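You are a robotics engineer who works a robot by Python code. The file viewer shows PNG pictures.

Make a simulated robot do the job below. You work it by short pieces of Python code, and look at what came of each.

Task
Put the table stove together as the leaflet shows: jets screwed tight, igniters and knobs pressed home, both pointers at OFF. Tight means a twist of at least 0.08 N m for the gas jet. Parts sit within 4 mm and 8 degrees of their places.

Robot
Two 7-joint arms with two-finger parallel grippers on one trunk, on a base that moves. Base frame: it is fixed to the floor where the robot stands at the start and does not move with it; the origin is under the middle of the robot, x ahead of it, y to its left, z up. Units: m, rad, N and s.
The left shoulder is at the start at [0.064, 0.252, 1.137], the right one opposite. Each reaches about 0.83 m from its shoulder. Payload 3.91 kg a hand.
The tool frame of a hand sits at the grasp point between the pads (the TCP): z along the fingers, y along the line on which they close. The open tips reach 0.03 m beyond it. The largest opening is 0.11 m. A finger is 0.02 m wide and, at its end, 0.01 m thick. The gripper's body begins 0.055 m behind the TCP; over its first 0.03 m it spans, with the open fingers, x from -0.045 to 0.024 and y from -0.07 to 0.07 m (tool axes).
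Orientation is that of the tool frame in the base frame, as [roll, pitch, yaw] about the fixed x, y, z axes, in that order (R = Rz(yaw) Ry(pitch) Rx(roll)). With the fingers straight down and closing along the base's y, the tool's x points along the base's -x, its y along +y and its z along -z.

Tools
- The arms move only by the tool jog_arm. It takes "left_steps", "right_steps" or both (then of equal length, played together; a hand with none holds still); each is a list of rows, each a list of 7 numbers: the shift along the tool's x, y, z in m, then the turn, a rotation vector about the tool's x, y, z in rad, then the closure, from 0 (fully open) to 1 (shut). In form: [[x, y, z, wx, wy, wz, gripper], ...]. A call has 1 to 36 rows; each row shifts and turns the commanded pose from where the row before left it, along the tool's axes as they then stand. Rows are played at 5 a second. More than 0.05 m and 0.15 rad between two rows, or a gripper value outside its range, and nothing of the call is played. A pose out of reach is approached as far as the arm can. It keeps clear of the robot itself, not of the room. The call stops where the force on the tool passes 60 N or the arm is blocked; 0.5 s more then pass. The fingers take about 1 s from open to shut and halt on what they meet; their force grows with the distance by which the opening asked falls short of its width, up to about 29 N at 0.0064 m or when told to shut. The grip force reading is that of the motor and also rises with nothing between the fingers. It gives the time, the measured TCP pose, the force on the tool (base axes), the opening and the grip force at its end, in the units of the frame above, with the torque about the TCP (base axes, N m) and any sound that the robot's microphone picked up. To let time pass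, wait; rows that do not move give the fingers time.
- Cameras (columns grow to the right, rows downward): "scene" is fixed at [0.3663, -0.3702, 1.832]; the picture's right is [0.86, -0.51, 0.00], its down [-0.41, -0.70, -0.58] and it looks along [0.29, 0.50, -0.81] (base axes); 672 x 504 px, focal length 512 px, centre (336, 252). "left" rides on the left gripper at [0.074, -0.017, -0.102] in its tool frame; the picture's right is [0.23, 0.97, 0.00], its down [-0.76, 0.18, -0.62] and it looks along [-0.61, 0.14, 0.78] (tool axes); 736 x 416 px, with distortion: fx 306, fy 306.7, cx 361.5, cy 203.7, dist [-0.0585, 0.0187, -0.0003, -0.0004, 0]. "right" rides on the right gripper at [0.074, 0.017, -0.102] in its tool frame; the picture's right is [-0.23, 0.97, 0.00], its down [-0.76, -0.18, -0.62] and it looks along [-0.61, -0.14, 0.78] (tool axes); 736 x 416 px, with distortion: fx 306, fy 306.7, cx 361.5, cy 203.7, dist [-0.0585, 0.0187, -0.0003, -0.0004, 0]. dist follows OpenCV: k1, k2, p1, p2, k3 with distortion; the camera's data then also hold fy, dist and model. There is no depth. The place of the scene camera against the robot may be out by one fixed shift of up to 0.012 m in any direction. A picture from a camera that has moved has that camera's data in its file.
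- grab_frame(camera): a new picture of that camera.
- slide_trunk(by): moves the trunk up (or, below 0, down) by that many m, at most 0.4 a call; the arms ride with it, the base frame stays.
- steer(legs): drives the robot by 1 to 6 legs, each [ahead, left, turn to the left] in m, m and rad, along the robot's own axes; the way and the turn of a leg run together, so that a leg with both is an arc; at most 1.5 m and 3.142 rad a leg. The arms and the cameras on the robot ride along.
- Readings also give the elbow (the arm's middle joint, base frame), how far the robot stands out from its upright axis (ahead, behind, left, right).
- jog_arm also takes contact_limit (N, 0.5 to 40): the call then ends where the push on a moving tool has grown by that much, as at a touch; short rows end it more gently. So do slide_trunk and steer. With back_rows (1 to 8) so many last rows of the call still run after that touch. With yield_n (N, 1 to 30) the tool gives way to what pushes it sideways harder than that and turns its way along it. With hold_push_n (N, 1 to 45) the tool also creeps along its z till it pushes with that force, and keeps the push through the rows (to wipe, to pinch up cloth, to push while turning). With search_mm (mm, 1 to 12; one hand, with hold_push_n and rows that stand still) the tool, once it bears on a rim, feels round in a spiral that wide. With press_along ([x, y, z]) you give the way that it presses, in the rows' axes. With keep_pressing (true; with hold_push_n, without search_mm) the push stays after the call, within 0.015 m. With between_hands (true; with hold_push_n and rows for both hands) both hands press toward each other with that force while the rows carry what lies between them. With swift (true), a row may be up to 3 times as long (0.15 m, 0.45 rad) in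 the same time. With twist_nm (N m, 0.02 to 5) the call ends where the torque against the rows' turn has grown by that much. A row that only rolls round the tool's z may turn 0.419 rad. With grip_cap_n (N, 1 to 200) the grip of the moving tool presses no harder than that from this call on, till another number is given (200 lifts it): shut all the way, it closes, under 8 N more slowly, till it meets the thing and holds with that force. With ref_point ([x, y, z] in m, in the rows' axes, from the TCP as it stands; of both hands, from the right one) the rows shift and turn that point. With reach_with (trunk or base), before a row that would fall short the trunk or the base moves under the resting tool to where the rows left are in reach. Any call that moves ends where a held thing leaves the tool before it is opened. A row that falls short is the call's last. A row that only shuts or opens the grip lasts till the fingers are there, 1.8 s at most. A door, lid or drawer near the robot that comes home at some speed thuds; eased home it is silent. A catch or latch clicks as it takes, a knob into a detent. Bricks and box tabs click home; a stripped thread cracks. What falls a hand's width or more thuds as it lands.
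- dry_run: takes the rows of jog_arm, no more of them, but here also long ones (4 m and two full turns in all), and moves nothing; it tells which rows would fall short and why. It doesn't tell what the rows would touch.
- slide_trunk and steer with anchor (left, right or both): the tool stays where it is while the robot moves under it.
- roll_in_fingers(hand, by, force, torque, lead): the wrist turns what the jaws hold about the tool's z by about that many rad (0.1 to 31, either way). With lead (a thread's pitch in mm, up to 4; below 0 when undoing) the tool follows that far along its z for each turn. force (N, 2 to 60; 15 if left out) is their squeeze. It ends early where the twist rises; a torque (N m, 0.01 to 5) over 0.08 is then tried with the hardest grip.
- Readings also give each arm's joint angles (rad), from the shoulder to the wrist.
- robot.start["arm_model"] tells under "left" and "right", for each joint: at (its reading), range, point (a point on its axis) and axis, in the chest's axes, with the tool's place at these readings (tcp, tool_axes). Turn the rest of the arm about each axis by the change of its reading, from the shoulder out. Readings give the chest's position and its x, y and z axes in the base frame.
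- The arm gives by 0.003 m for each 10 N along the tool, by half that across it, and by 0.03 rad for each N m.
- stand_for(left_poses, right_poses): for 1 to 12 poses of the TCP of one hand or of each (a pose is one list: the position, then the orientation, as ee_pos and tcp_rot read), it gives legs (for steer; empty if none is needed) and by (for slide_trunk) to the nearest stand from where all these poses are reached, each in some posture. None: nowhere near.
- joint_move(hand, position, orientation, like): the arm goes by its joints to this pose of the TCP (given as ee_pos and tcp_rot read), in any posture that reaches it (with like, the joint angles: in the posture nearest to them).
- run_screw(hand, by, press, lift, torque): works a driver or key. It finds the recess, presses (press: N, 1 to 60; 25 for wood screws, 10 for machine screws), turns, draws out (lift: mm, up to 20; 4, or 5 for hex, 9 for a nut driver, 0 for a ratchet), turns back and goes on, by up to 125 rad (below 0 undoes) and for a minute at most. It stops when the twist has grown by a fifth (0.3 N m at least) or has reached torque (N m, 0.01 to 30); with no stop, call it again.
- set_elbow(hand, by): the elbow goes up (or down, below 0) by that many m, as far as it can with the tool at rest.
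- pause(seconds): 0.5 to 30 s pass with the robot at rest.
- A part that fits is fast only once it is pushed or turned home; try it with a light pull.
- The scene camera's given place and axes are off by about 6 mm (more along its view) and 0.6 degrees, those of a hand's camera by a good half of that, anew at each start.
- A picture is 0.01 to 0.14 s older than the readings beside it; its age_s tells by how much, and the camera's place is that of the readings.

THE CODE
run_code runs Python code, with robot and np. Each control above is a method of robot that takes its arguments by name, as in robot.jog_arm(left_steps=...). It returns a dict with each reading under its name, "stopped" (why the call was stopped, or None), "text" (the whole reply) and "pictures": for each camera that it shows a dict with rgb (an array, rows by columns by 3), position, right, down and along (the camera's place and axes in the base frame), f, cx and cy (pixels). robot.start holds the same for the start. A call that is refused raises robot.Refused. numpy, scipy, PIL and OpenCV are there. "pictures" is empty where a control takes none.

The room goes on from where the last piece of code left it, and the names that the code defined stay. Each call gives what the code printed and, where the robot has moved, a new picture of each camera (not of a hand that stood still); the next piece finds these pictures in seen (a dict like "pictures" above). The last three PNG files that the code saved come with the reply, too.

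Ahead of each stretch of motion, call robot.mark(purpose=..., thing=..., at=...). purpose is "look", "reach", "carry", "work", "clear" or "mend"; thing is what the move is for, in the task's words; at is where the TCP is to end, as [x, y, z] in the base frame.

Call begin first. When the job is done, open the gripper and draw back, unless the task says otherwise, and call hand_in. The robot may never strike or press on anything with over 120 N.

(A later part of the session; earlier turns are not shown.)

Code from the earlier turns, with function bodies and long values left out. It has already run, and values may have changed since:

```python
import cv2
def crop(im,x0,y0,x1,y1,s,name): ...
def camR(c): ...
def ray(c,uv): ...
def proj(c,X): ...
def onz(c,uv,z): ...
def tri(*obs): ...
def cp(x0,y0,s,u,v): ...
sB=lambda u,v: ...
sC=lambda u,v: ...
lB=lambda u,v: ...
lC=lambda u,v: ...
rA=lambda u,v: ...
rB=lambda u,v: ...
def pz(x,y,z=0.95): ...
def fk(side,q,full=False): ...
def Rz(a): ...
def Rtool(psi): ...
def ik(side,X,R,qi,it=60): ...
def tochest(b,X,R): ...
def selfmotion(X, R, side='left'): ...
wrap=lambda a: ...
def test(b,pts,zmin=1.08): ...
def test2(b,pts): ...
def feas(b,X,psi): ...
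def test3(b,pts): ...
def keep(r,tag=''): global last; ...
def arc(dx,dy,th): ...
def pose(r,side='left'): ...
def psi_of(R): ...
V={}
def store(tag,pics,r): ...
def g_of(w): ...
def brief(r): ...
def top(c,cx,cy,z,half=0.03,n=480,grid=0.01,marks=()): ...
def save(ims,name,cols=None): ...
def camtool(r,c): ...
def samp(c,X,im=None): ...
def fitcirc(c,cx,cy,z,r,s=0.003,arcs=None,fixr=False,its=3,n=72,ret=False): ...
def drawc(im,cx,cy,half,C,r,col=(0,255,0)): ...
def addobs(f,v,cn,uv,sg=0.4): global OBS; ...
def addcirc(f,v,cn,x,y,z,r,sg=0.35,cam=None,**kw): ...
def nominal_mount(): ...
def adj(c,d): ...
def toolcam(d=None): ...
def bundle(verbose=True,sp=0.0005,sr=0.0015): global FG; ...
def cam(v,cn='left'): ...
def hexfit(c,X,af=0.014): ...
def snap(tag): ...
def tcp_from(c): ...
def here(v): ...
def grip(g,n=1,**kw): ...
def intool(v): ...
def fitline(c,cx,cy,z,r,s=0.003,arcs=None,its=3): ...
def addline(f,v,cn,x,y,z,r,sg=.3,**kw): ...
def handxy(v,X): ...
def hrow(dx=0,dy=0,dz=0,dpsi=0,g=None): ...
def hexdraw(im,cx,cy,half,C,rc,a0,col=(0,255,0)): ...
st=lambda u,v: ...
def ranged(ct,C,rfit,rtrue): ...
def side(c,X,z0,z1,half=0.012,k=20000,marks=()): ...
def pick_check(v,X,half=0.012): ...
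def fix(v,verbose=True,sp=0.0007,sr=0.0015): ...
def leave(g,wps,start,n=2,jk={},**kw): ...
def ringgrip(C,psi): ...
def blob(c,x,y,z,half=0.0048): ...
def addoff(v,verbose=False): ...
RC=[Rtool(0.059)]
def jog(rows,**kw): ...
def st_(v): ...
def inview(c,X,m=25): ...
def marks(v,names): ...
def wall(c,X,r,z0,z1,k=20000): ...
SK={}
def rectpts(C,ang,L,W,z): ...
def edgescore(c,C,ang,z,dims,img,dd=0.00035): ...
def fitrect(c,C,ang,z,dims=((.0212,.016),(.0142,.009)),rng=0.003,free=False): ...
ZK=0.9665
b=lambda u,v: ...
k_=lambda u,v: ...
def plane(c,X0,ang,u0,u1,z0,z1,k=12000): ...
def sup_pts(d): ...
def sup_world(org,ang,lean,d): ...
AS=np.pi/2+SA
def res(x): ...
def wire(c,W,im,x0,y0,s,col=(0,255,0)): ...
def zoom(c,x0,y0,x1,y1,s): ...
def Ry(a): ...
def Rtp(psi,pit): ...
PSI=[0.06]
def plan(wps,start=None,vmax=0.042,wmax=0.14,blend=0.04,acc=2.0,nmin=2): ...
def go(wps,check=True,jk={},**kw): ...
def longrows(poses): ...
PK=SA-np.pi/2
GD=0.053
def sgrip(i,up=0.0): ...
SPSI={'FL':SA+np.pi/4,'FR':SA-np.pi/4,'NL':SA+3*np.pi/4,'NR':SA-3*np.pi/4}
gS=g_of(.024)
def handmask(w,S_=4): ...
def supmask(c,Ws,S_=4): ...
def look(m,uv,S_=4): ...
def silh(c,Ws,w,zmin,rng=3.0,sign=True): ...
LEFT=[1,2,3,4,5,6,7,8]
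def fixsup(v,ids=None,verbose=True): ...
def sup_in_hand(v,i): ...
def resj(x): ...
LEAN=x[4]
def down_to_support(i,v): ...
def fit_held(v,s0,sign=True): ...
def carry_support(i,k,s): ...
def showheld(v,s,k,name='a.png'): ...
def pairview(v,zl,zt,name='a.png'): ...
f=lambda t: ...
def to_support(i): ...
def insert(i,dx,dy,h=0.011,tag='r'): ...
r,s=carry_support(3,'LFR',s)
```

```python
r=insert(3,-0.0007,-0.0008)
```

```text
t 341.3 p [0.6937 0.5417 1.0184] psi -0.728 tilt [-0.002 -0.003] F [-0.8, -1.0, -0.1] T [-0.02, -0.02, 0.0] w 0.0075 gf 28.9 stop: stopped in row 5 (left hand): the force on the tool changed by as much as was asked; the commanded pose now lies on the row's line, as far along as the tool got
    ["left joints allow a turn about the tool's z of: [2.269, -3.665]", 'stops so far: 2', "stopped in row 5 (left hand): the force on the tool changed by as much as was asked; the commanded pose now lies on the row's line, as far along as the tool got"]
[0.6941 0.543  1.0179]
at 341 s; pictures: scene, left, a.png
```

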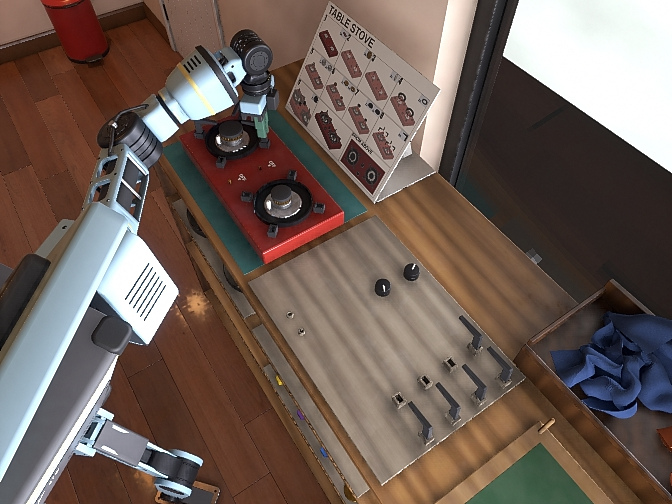

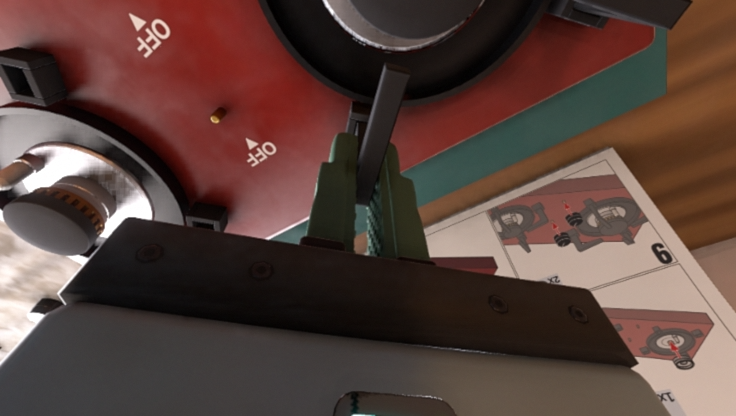

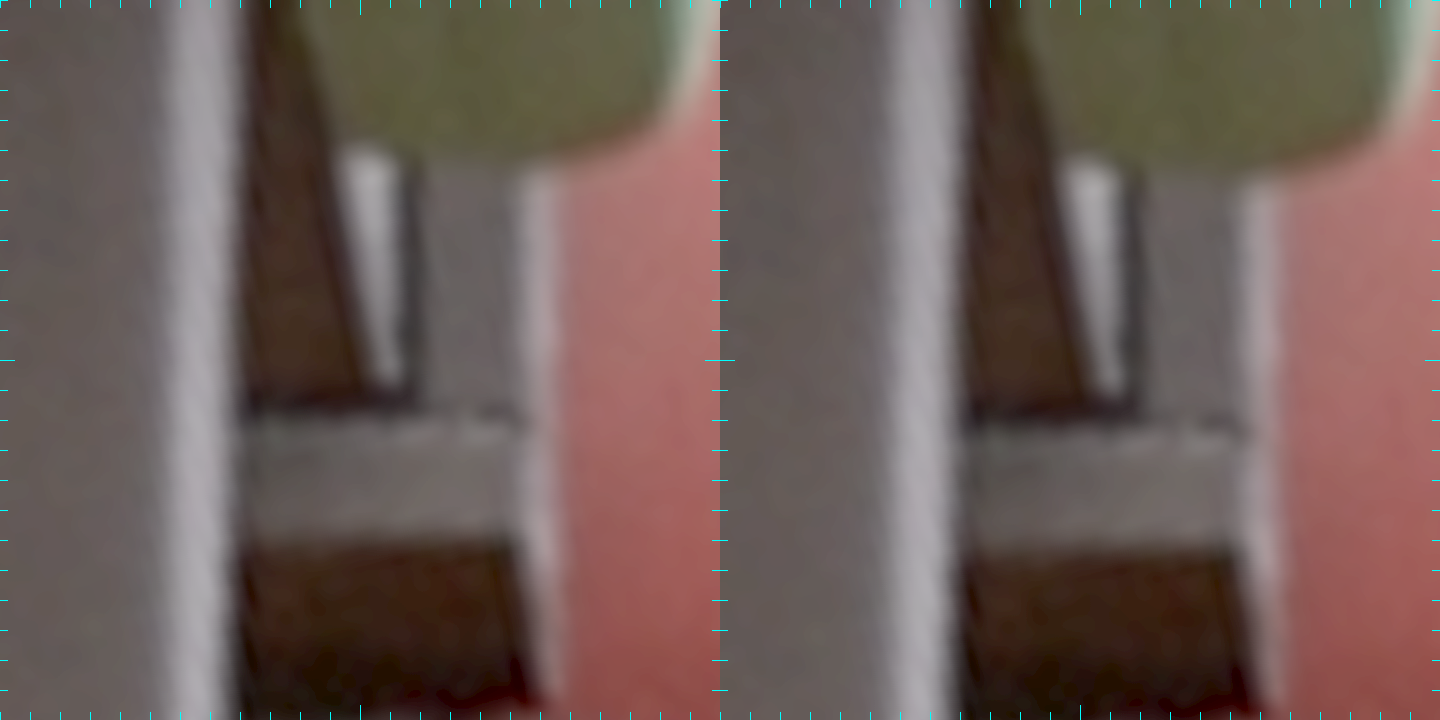

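```python
robot.mark(purpose='work',thing='pan support',at=[0.694,0.543,1.003])
r=jog([hrow(),hrow(),hrow()],hold_push_n=6,search_mm=1.5)
print(r['text'][-600:])
snap('s3s');print(here('s3s')[0]);pairview('s3s',-0.0527,float(r['left_ee_pos'][2]))
```

```text
t 359.7 p [0.6937 0.5423 1.0038] psi -0.741 tilt [0.002 0.001] F [-3.8, 1.6, 5.4] T [0.06, 0.11, 0.02] w 0.0075 gf 28.8 stop: None
    ["left joints allow a turn about the tool's z of: [2.269, -3.665]", 'the left tool went since the first touch: [0.0003, -0.0001, -0.0001]', 'stops so far: 2']
torque: [0.01, 0.0, -0.01]
right_gripper_width: 0.1097
right_grasp_force: 0.2
right_joint angles: [2.391, 0.791, -1.353, 2.189, -1.08, 1.794, -1.66]
right_elbow: [-0.1182, -0.4554, 1.2342]
left joints allow a turn about the tool's z of: [2.269, -3.665]
the left tool went since the first touch: [0.0003, -0.0001, -0.0001]
trunk travel left (down, up): [-0.404, 0.111]
robot x, y, heading: [0.0314, 0.0819, -0.841]
stands out: [0.4, 0.29, 0.86, 0.538]
chest position: [0.0617, 0.0467, 1.1501]
chest axes: [[0.5967, -0.6678, -0.445], [0.7458, 0.6661, 0.0004], [0.2962, -0.3321, 0.8955]]
stops so far: 2
[0.6951 0.5424 1.0037]
at 360 s; pictures: scene, left, a.png
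```

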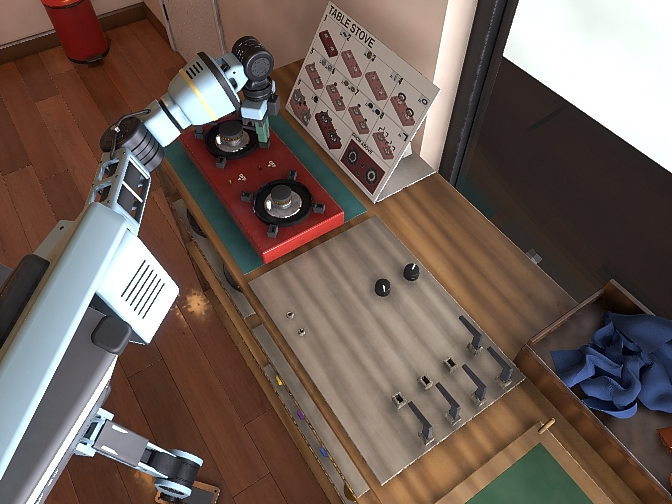

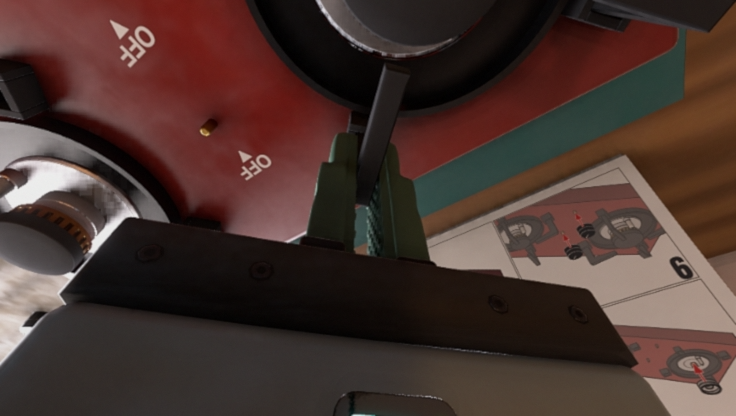

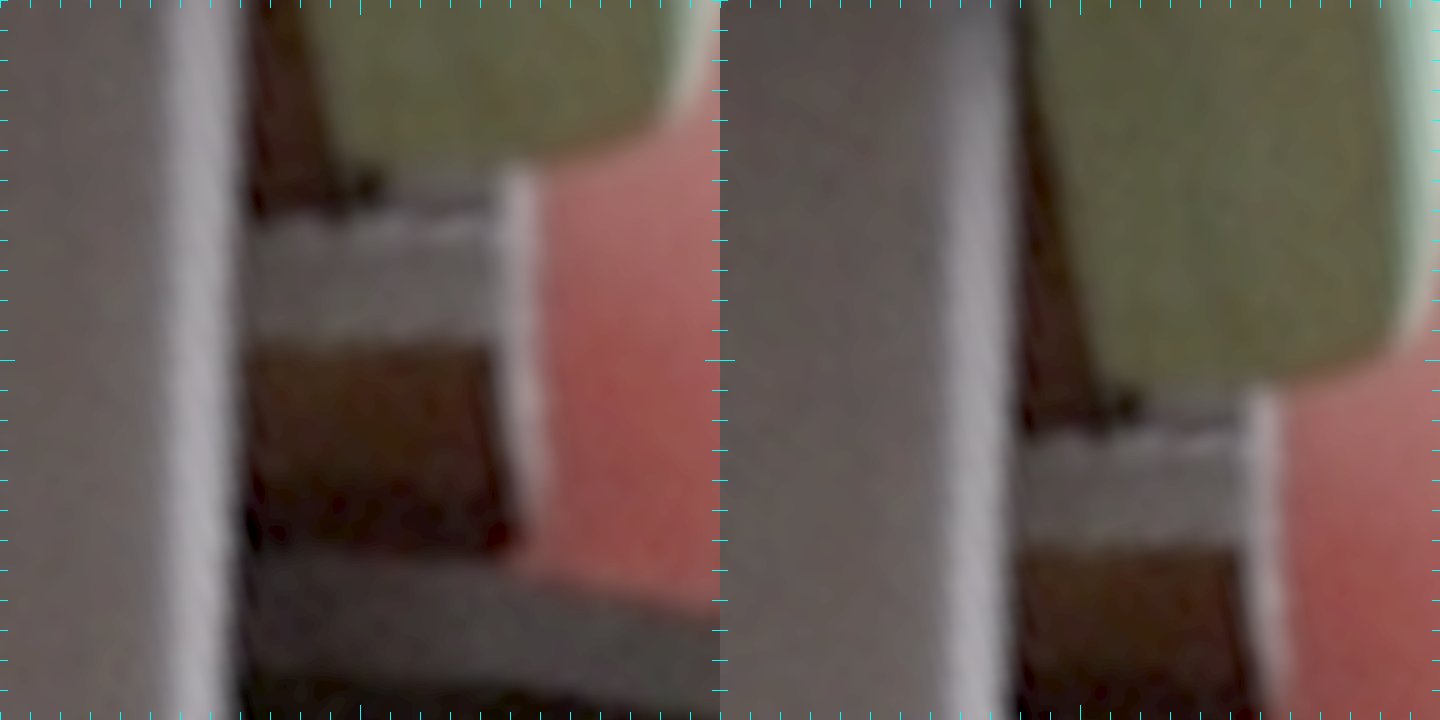

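```python
print(robot.start['text'][:1500])
print({k:(np.round(SK[k][0],4),round(SK[k][1],3)) for k in SK})
print({i:sgrip(i) for i in range(1,9)})
```

```text
time_s: 0.0
left_ee_pos: [0.4432, 0.2827, 1.2369]
left_tcp_rot: [3.141, 0.0, -3.141]
left_ft_force: [-0.2, -0.2, 0.3]
left_ft_torque: [0.02, 0.02, -0.04]
left_gripper_width: 0.11
left_grasp_force: 0.0
left_joint angles: [0.068, 2.445, 0.796, 1.651, 2.374, -1.663, 0.644]
left_elbow: [0.1897, 0.4488, 1.3766]
right_ee_pos: [0.2907, -0.0653, 1.1683]
right_tcp_rot: [3.14, 0.002, 3.141]
right_ft_force: [-0.3, 0.5, -0.8]
right_ft_torque: [-0.01, 0.01, -0.01]
right_gripper_width: 0.1097
right_grasp_force: 0.1
right_joint angles: [2.225, 0.29, -0.967, 2.11, -1.035, 2.011, -1.143]
right_elbow: [0.3812, -0.3209, 1.2157]
trunk travel left (down, up): [-0.4, 0.114]
robot x, y, heading: [-0.0021, -0.0004, -0.001]
stands out: [0.495, 0.291, 0.53, 0.395]
chest position: [0.0454, 0.0002, 1.1456]
chest axes: [[0.8926, 0.0, -0.4508], [0.0, 1.0, 0.0], [0.4508, 0.0, 0.8926]]
{'RFL': (array([0.7014, 0.4115]), np.float64(0.844)), 'RNL': (array([0.583 , 0.4045]), np.float64(2.415)), 'RNR': (array([0.59  , 0.2861]), np.float64(3.986)), 'RFR': (array([0.7084, 0.2931]), np.float64(5.557)), 'LFL': (array([0.6867, 0.6613]), np.float64(0.844)), 'LNL': (array([0.5682, 0.6543]), np.float64(2.415)), 'LNR': (array([0.5752, 0.5359]), np.float64(3.986)), 'LFR': (array([0.6937, 0.5429]), np.float64(5.557))}
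{1: array([ 0.6281, -0.144 ,  0.9612]), 2: array([ 0.6899, -0.1403,  0.9612]), 3: array([ 0.7517, -0.1367,  0.9612]), 4: array([ 0.8135, -0.133 ,  0.9612]), 5: array([ 0.6327, -0.2219,  0.9612]), 6: array([ 0.6945, -0.2183,  0.9612]), 7: array([ 0.7563, -0.2146,  0.9612]), 8: array([ 0.8181, -0.211 ,  0.9612])}
at 360 s; pictures: none, as the robot has not moved
```

```python
B0=np.array([0.0314,0.0819,0]);h0=-0.841
def emu(poses,B1,h1):
    d=h0-h1;return [(B0+Rz(d)@(np.array(X)-np.r_[B1,0]),psi+d,pit) for X,psi,pit in poses]
def test(B1,h1,pairs):
    for i,k in pairs:
        C=SK[k][0];psi=SPSI[k[1:]]
        P=[(sgrip(i,.1),PK,-LEAN),(sgrip(i),PK,-LEAN),(sgrip(i,.1),PK,-LEAN),((C[0],C[1],1.078),psi,0),((C[0],C[1],1.003),psi,0)]
        rows,idx=longrows([((0.694,0.543,1.07),PSI[0],0)]+emu(P,B1,h1))
        t=robot.dry_run(left_steps=rows)['text']
        print(i,k,idx,t[:260].replace('\n',' | '))
test([0.097,-0.027],-0.87,[(4,'LNR'),(5,'RFL'),(6,'RFR'),(7,'RNL'),(8,'RNR')])
```

```text
4 LNR [1, 2, 3, 4, 5, 6] every row is in reach
5 RFL [1, 2, 3, 4, 6, 7] every row is in reach
6 RFR [1, 2, 3, 4, 5, 6] every row is in reach
7 RNL [1, 2, 3, 4, 8, 9] every row is in reach
8 RNR [1, 2, 3, 4, 5, 6] every row is in reach
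at 360 s; pictures: scene
```

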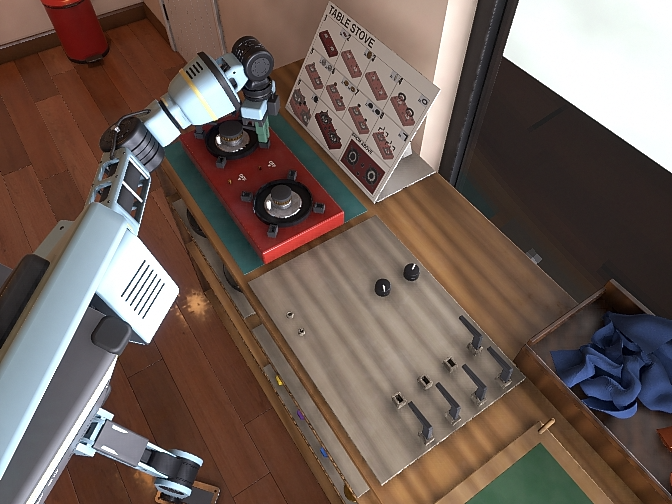

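```python
c=robot.grab_frame(camera='scene')['pictures']['scene']
im=cv2.resize(c['rgb'],None,fx=2.5,fy=2.5,interpolation=cv2.INTER_CUBIC)
im=np.clip(255*(im/255.)**.7,0,255).astype(np.uint8)
def poly(Q,col):
    P=[tuple(int(t) for t in (proj(c,q)+.5)*2.5) for q in Q]
    for a in range(len(P)): cv2.line(im,P[a],P[(a+1)%len(P)],col,1)
for z,col in [(0.02,(255,255,0)),(0.3,(0,255,255))]:
    poly([B0+Rz(h0)@np.array([a,b,z]) for a,b in [(.29,.28),(.29,-.28),(-.29,-.28),(-.29,.28)]],col)
for x in (.47,.52): poly([np.array([x,y,0.0]) for y in (-.6,.8)],(0,255,0))
save([im],'a.png')
print([k for k in V])
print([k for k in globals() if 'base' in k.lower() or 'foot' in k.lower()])
```

```text
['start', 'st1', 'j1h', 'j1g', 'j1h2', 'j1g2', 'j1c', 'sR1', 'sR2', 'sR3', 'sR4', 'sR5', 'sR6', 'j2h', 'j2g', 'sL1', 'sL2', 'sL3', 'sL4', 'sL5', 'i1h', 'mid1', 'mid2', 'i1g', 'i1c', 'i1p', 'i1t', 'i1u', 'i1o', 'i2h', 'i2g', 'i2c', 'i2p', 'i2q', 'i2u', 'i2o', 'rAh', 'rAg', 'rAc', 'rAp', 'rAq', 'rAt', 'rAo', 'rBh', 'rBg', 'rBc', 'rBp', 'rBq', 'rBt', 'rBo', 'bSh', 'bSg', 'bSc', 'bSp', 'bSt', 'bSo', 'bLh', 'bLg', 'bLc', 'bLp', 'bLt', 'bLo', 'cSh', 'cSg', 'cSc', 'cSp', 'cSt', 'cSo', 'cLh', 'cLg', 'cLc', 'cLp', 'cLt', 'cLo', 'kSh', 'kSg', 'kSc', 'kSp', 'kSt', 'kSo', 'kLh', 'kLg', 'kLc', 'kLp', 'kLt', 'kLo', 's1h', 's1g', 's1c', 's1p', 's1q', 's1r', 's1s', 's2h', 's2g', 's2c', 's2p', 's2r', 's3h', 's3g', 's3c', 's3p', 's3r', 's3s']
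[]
at 360 s; pictures: a.png
```

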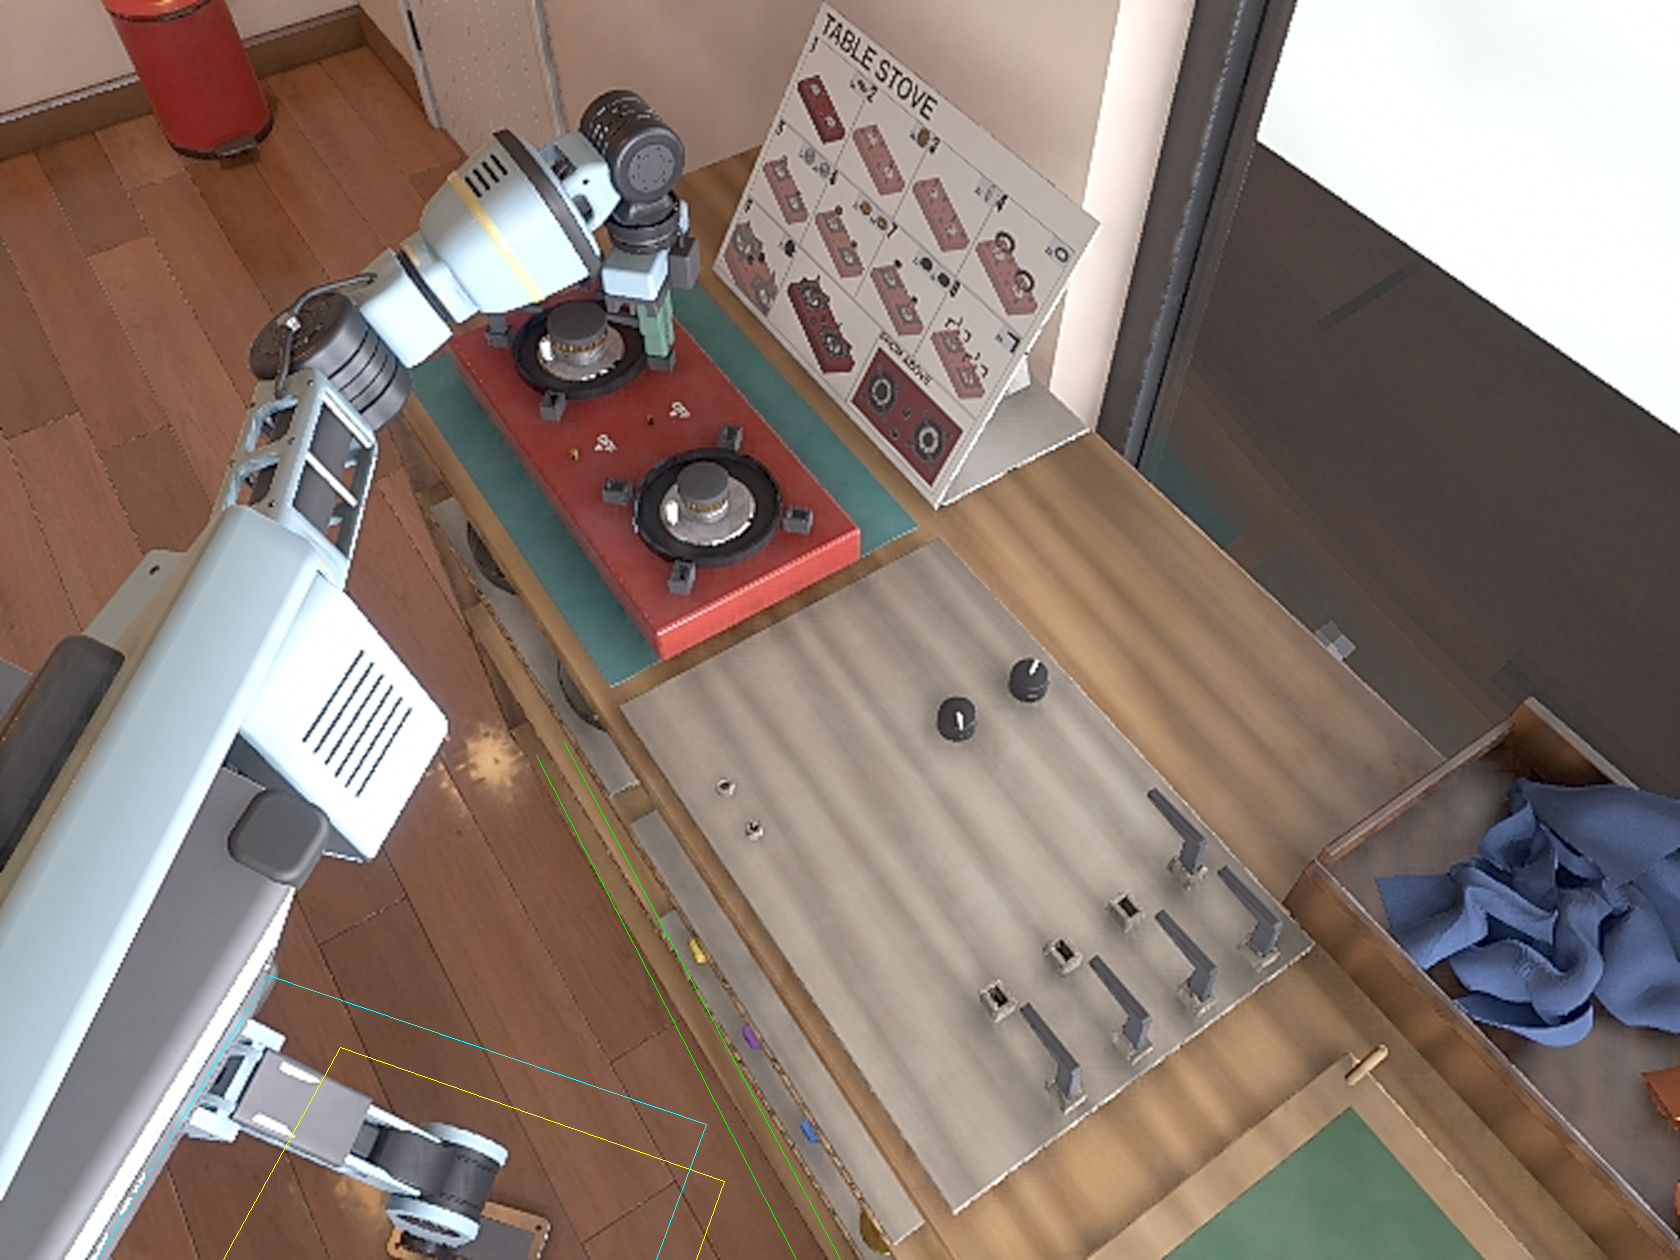

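```python
p,R=pose(last)
robot.mark(purpose='clear',thing='pan support',at=[float(p[0]),float(p[1]),1.08])
r=jog([hrow(g=gS)])
p,R=pose(last)
r=go([((p[0],p[1],1.06),None,None,0),((p[0],p[1]-.03,1.085),PSI[0]-.06,None,0)],start=(p,RC[0]),blend=0.02,acc=1.5)
robot.mark(purpose='reach',thing='pan support',at=[float(t) for t in sgrip(4,.042)])
d=Rz(-h0)@np.array([0.097-B0[0],-0.027-B0[1],0]);leg=arc(float(d[0]),float(d[1]),-0.029);print(leg)
r=keep(robot.steer(legs=[leg]));brief(r)
print([l for l in r['text'].split('\n') if 'robot x' in l or 'stands' in l])
RC[0]=pose(r)[1];PSI[0]=PSI[0]+wrap(psi_of(RC[0])-PSI[0]);print(PSI)
```

```text
t 360.7 p [0.6942 0.543  1.0036] psi -0.741 tilt [0.003 0.003] F [0.1, 0.4, -0.7] T [-0.02, 0.0, -0.02] w 0.0238 gf 0.0 stop: None
    ["left joints allow a turn about the tool's z of: [2.269, -3.665]", 'stops so far: 2']
t 362.0 p [0.6948 0.5135 1.0813] psi -0.782 tilt [ 0.005 -0.   ] F [0.4, -0.1, -0.1] T [0.03, 0.02, 0.04] w 0.0238 gf 0.1 stop: None
    ["left joints allow a turn about the tool's z of: [2.269, -3.665]", 'stops so far: 2']
[0.12523606095885126, -0.021900497937820534, -0.029]
t 363.8 p [0.7717 0.3859 1.0804] psi -0.817 tilt [-0.001 -0.002] F [-0.5, 0.0, -0.1] T [-0.03, 0.01, -0.01] w 0.0238 gf 0.1 stop: None
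    ['stops so far: 2']
['robot x, y, heading: [0.0964, -0.028, -0.869]', 'stands out: [0.4, 0.29, 0.84, 0.537]']
[np.float64(-0.8165926535897932)]
at 364 s; pictures: scene, right, left
```

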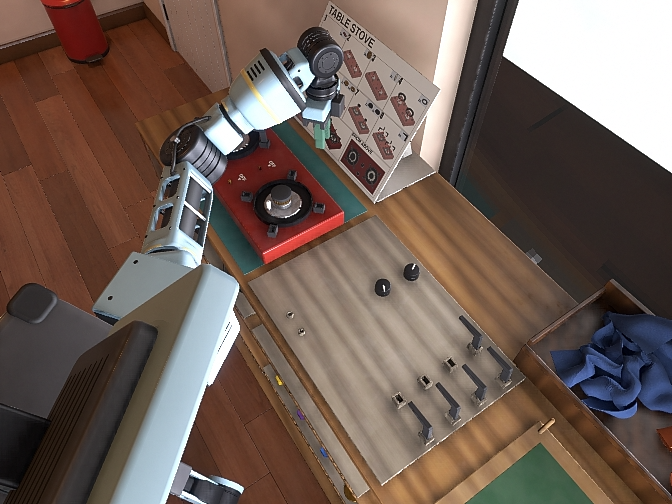

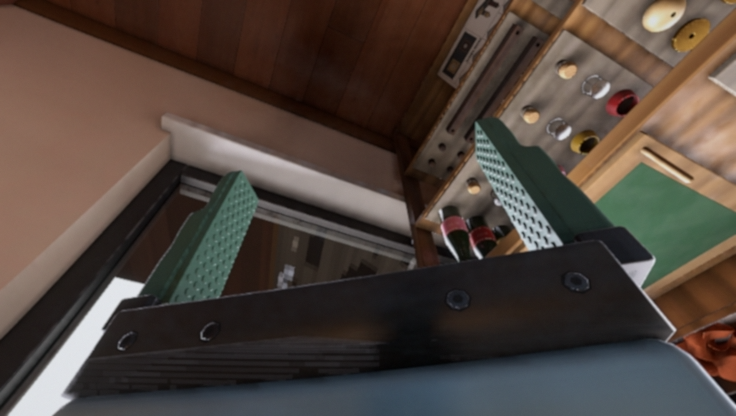

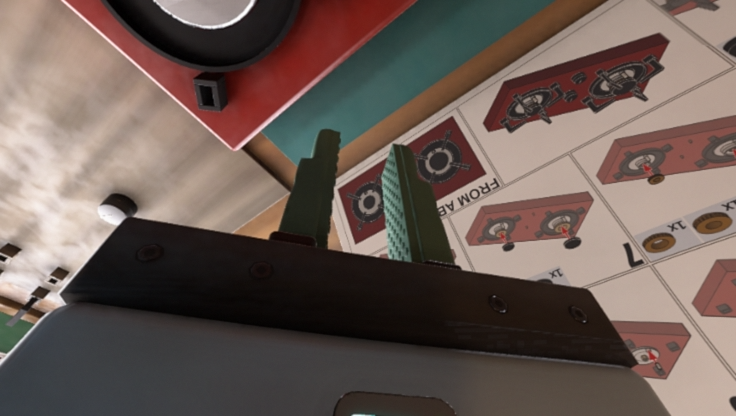

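```python
p,R=pose(last);A=sgrip(4,.085);B=sgrip(4,.042)
robot.mark(purpose='reach',thing='pan support',at=[float(t) for t in B])
r=go([((0.77,0.2,1.078),-1.05,None,0),((A[0],A[1],1.062),PK,None,-LEAN*.9),(B,PK,None,-LEAN)],start=(p,RC[0]),wmax=0.148,vmax=0.045,blend=0.025,acc=1.5)
snap('s4h');fixsup('s4h');print(here('s4h')[0],sup_in_hand('s4h',4))
```

```text
t 367.2 p [ 0.812  -0.13    1.0028] psi -1.515 tilt [-0.078 -0.003] F [0.3, 0.4, 0.4] T [-0.03, 0.02, 0.01] w 0.0238 gf 0.1 stop: None
    ["left joints allow a turn about the tool's z of: [2.618, -3.316]", 'stops so far: 2']
fixsup s4h 137 [-0.0003  0.0003  0.0002  0.001   0.0015 -0.0003  0.0036] rms 0.41 tcp [ 0.8122 -0.1306  1.0035]
[ 0.8122 -0.1306  1.0035] (array([-0.0007,  0.0013, -0.0953]), 'up', array([-0.0013, -0.002 ,  1.    ]), 'arm', array([-1.    , -0.0011, -0.0013]))
at 367 s; pictures: scene, left
```

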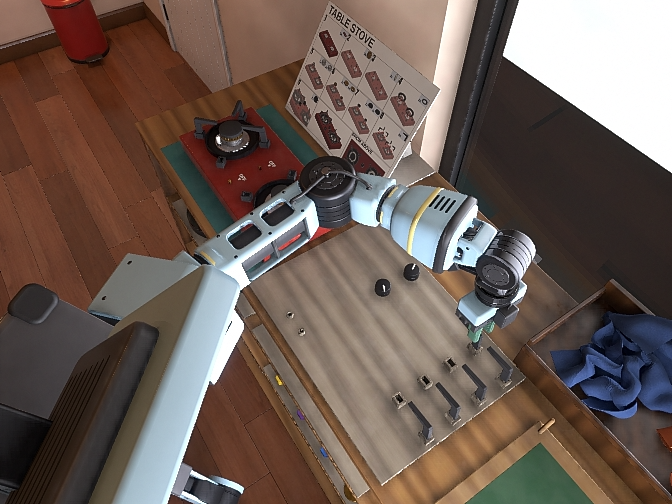

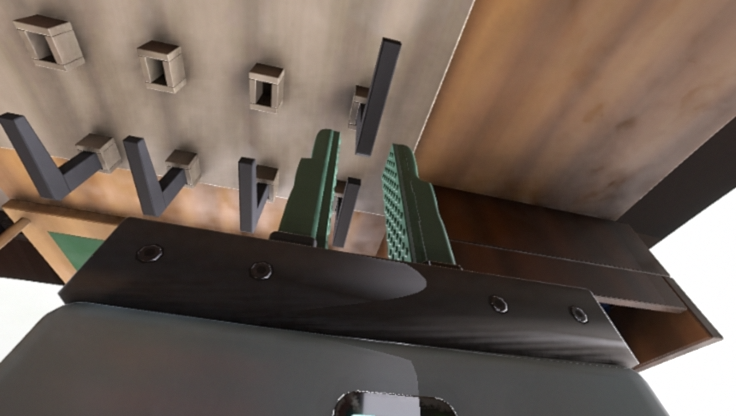

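```python
r,s=down_to_support(4,'s4h')
```

```text
t 368.5 p [ 0.8121 -0.1328  0.9615] psi -1.515 tilt [-0.078 -0.003] F [0.2, -0.5, -0.1] T [-0.01, -0.01, 0.02] w 0.0238 gf 0.1 stop: None
    ["left joints allow a turn about the tool's z of: [2.618, -3.316]", 'stops so far: 2']
fixsup s4g 69 [ 0.0002  0.0011  0.0009  0.0003 -0.0001  0.0013  0.1739] rms 0.23 tcp [ 0.8136 -0.1324  0.9614]
(array([ 0.0007,  0.    , -0.0532]), 'up', array([-0.0022, -0.0022,  1.    ]), 'arm', array([-1.    , -0.001 , -0.0022]))
at 369 s; pictures: scene, left
```

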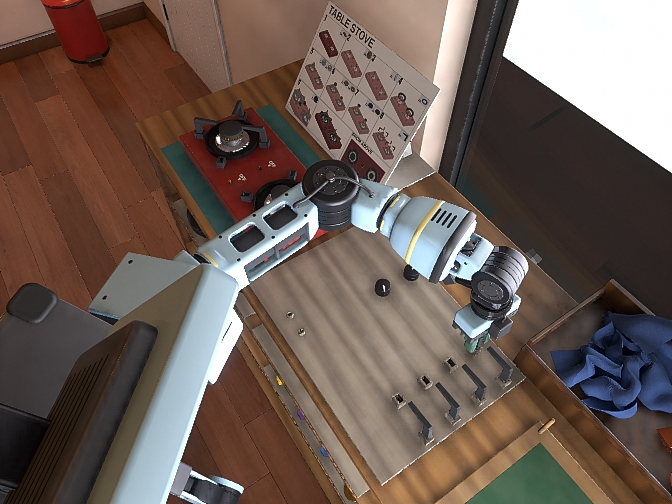

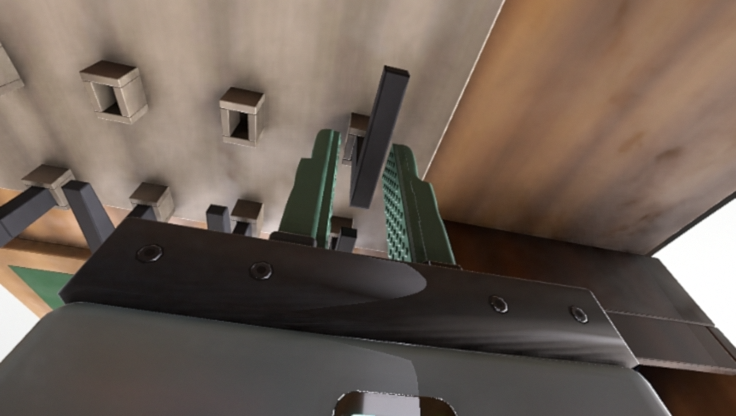

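```python
def carry_support(i,k,s):
    dy=.7*s[0][1] if abs(s[0][1])>0.0008 else 0
    r=jog(([hrow(0,dy)] if dy else [])+[hrow(g=1.0)]);v='s%dc'%i;snap(v)
    assert 0.004<r['left_gripper_width']<0.010
    fit_held(v,s[0]);LEFT.remove(i)
    p=here('s%dg'%i)[0]+Rz(PK)@np.array([0,dy,0]);up=Rz(AS)@Ry(LEAN)@np.array([0,0,1.]);C=SK[k][0];psi=SPSI[k[1:]];H=[C[0],C[1],ZK+GD+.012]
    robot.mark(purpose='carry',thing='pan support',at=[float(t) for t in H])
    a=p+up*.036;f=lambda t:PK+(psi-PK)*t;big=abs(psi-PK)>3
    r=go([(a,PK,None,-LEAN),((a[0]+.1*(C[0]-a[0]),a[1]+.1*(C[1]-a[1]),1.075),f(.13),None,-LEAN*.5),((C[0],C[1],1.078),f(.96 if big else 1),None,0),(H,psi,None,0)],start=(p,RC[0]),wmax=0.148,vmax=0.045,blend=0.025,acc=1.5)
    v='s%dp'%i;snap(v);print(here(v)[0]);pairview(v,-0.053,float(r['left_ee_pos'][2]+here(v)[0][2])/2);return r,s
r,s=carry_support(4,'LNR',s)
```

```text
t 369.1 p [ 0.8122 -0.1329  0.9616] psi -1.515 tilt [-0.078 -0.003] F [1.1, 0.3, 0.2] T [0.01, -0.03, 0.01] w 0.0077 gf 28.8 stop: None
    ["left joints allow a turn about the tool's z of: [2.618, -3.316]", 'stops so far: 2']
held s4c 15 [0.0004 0.0001 0.0009 0.0031]
t 373.7 p [0.5744 0.5359 1.033 ] psi -2.295 tilt [ 0.003 -0.002] F [0.3, -0.3, -0.7] T [-0.02, 0.01, 0.0] w 0.0077 gf 29.0 stop: None
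    ["left joints allow a turn about the tool's z of: [0.349, -5.585]", 'stops so far: 2']
[0.5764 0.5362 1.0327]
at 374 s; pictures: scene, left, a.png
```

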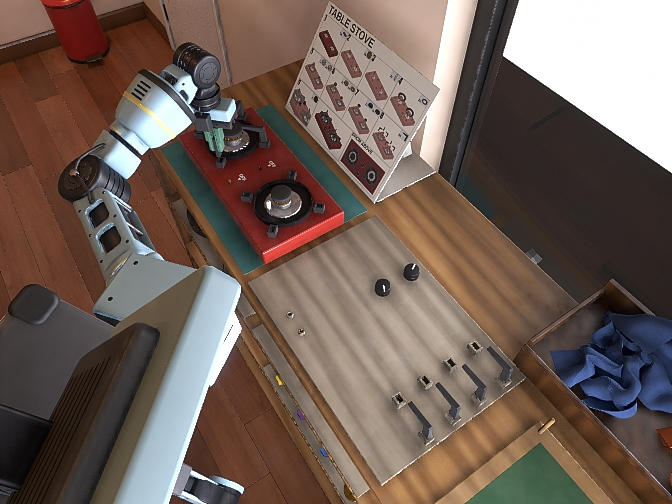

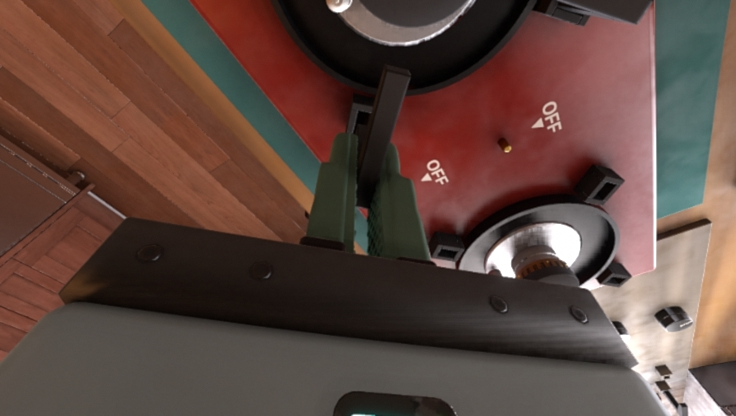

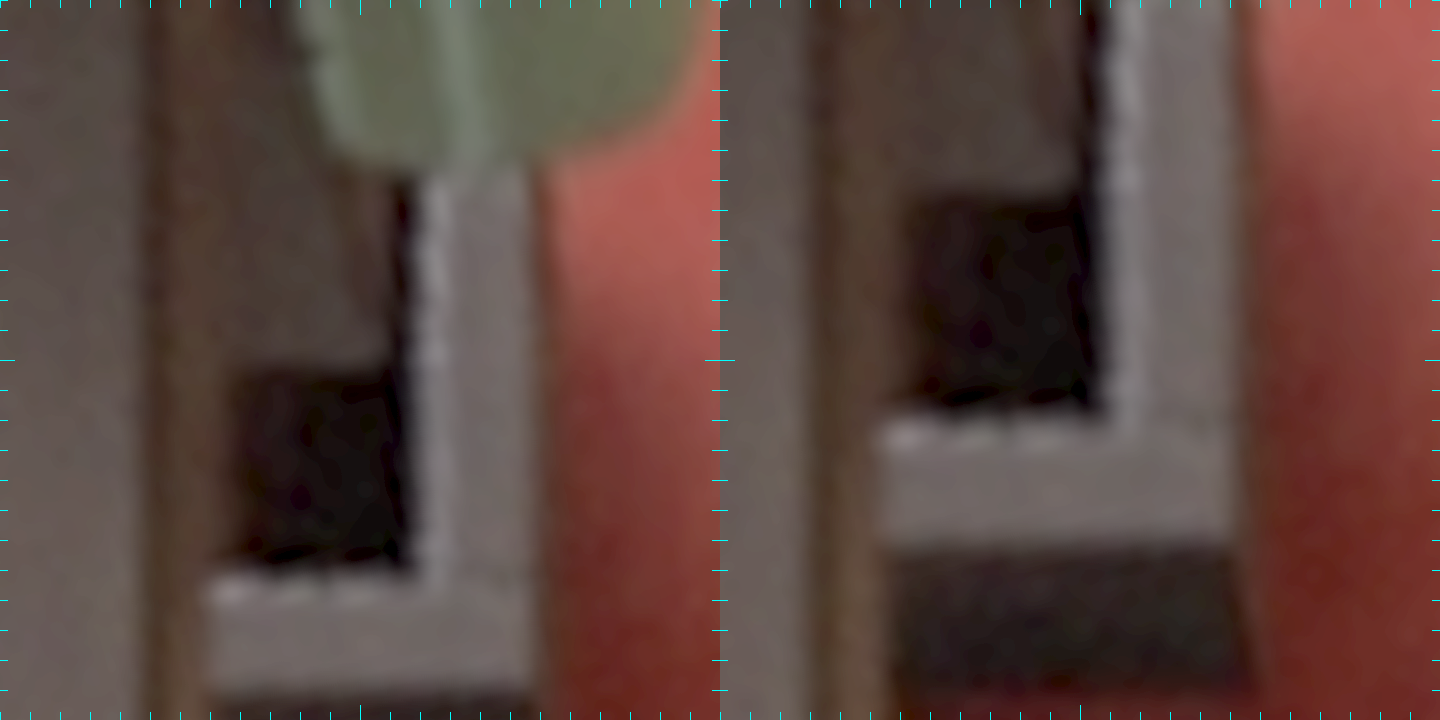

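```python
r=insert(4,-0.001,0.0002,h=0.0137)
```

```text
t 375.5 p [0.5746 0.5372 1.0169] psi -2.295 tilt [ 0.003 -0.002] F [-0.6, -0.4, -0.7] T [0.01, -0.02, -0.03] w 0.0077 gf 29.2 stop: stopped in row 6 (left hand): the force on the tool changed by as much as was asked; the commanded pose now lies on the row's line, as far along as the tool got
    ["left joints allow a turn about the tool's z of: [0.349, -5.585]", 'stops so far: 2', "stopped in row 6 (left hand): the force on the tool changed by as much as was asked; the commanded pose now lies on the row's line, as far along as the tool got"]
[0.5758 0.5365 1.0176]
at 375 s; pictures: scene, left, a.png
```

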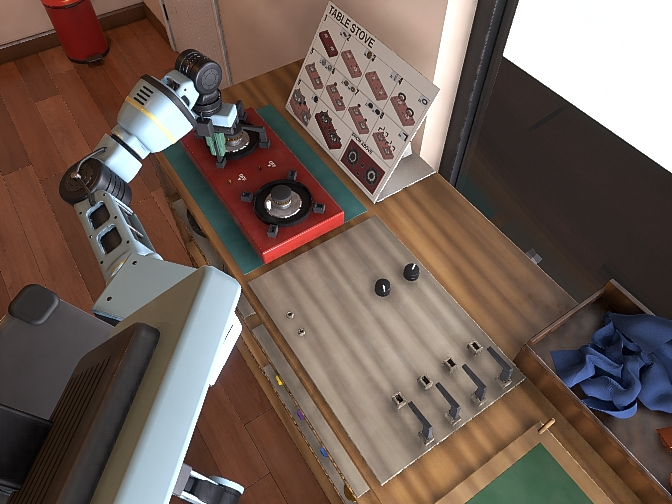

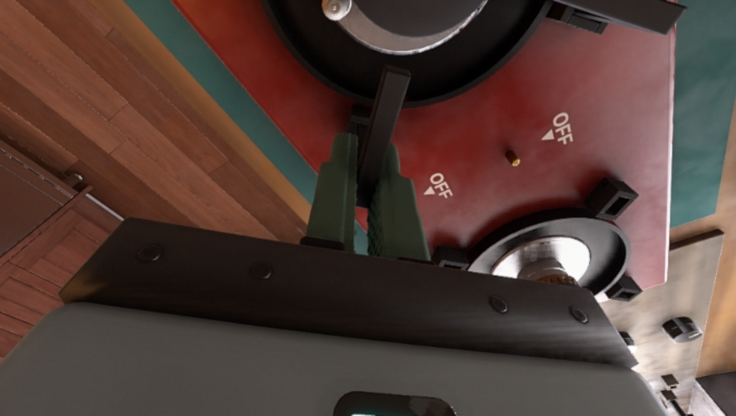

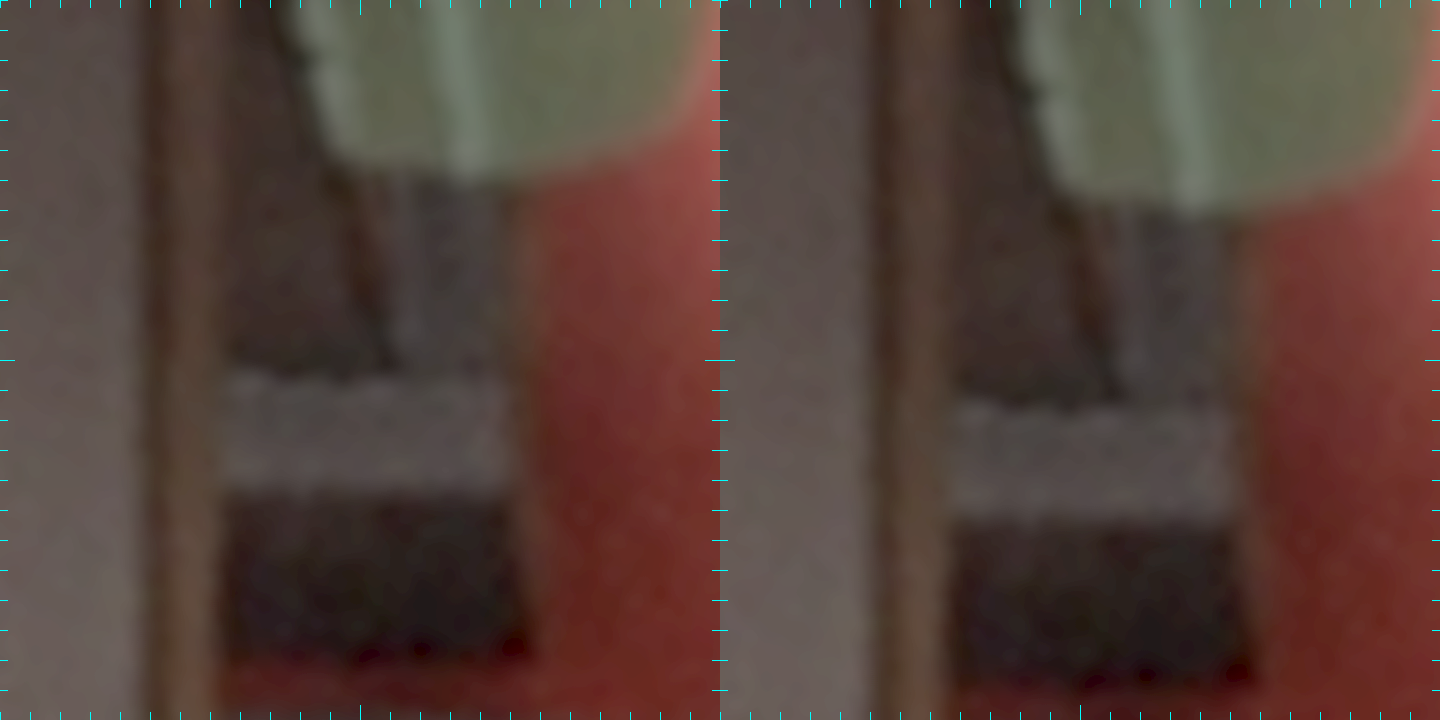

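```python
def finish(i,dx=0,dy=0,tag='s'):
    p,R=pose(last);rem=p[2]-1.003+0.003;n=int(np.ceil(rem/0.0035))
    r=jog([hrow(dx*(j==0),dy*(j==0),-rem/n) for j in range(n)],contact_limit=6)
    v='s%d%s'%(i,tag);snap(v);print(here(v)[0]);return r
r=finish(4,0.0001,0.0002)
```

```text
t 377.2 p [0.5741 0.5366 1.0017] psi -2.295 tilt [ 0.003 -0.002] F [-1.0, 1.1, 0.9] T [0.01, -0.01, 0.0] w 0.0077 gf 29.3 stop: stopped in row 5 (left hand): the force on the tool changed by as much as was asked; the commanded pose now lies on the row's line, as far along as the tool got
    ["left joints allow a turn about the tool's z of: [0.349, -5.585]", 'stops so far: 2', "stopped in row 5 (left hand): the force on the tool changed by as much as was asked; the commanded pose now lies on the row's line, as far along as the tool got"]
[0.5754 0.5364 1.0035]
at 377 s; pictures: scene, left
```

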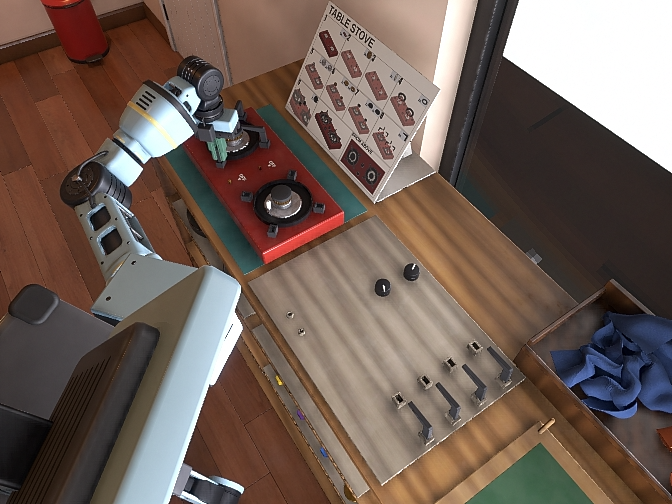

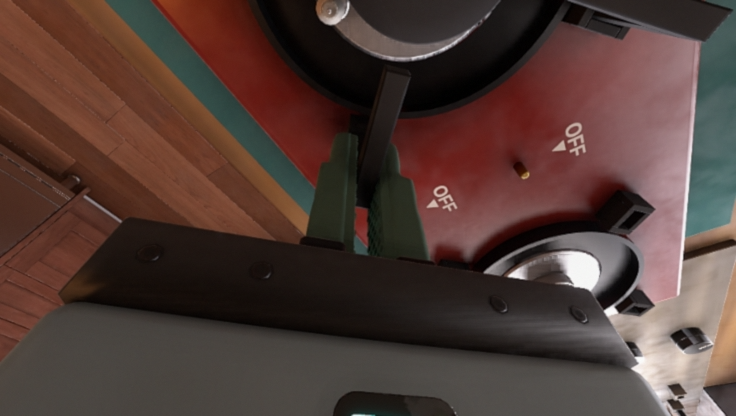

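```python
c=robot.grab_frame(camera='scene')['pictures']['scene']
def br(im,g=.6): return np.clip(255*(im/255.)**g,0,255).astype(np.uint8)
save([br(zoom(c,460,260,672,480,4),.8)],'a.png')
save([br(zoom(cam('s3h'),420,140,736,380,4))],'b.png')
save([br(zoom(cam('s2h'),460,160,736,380,4))],'c.png')
```

```text
at 377 s; pictures: a.png, b.png, c.png
```

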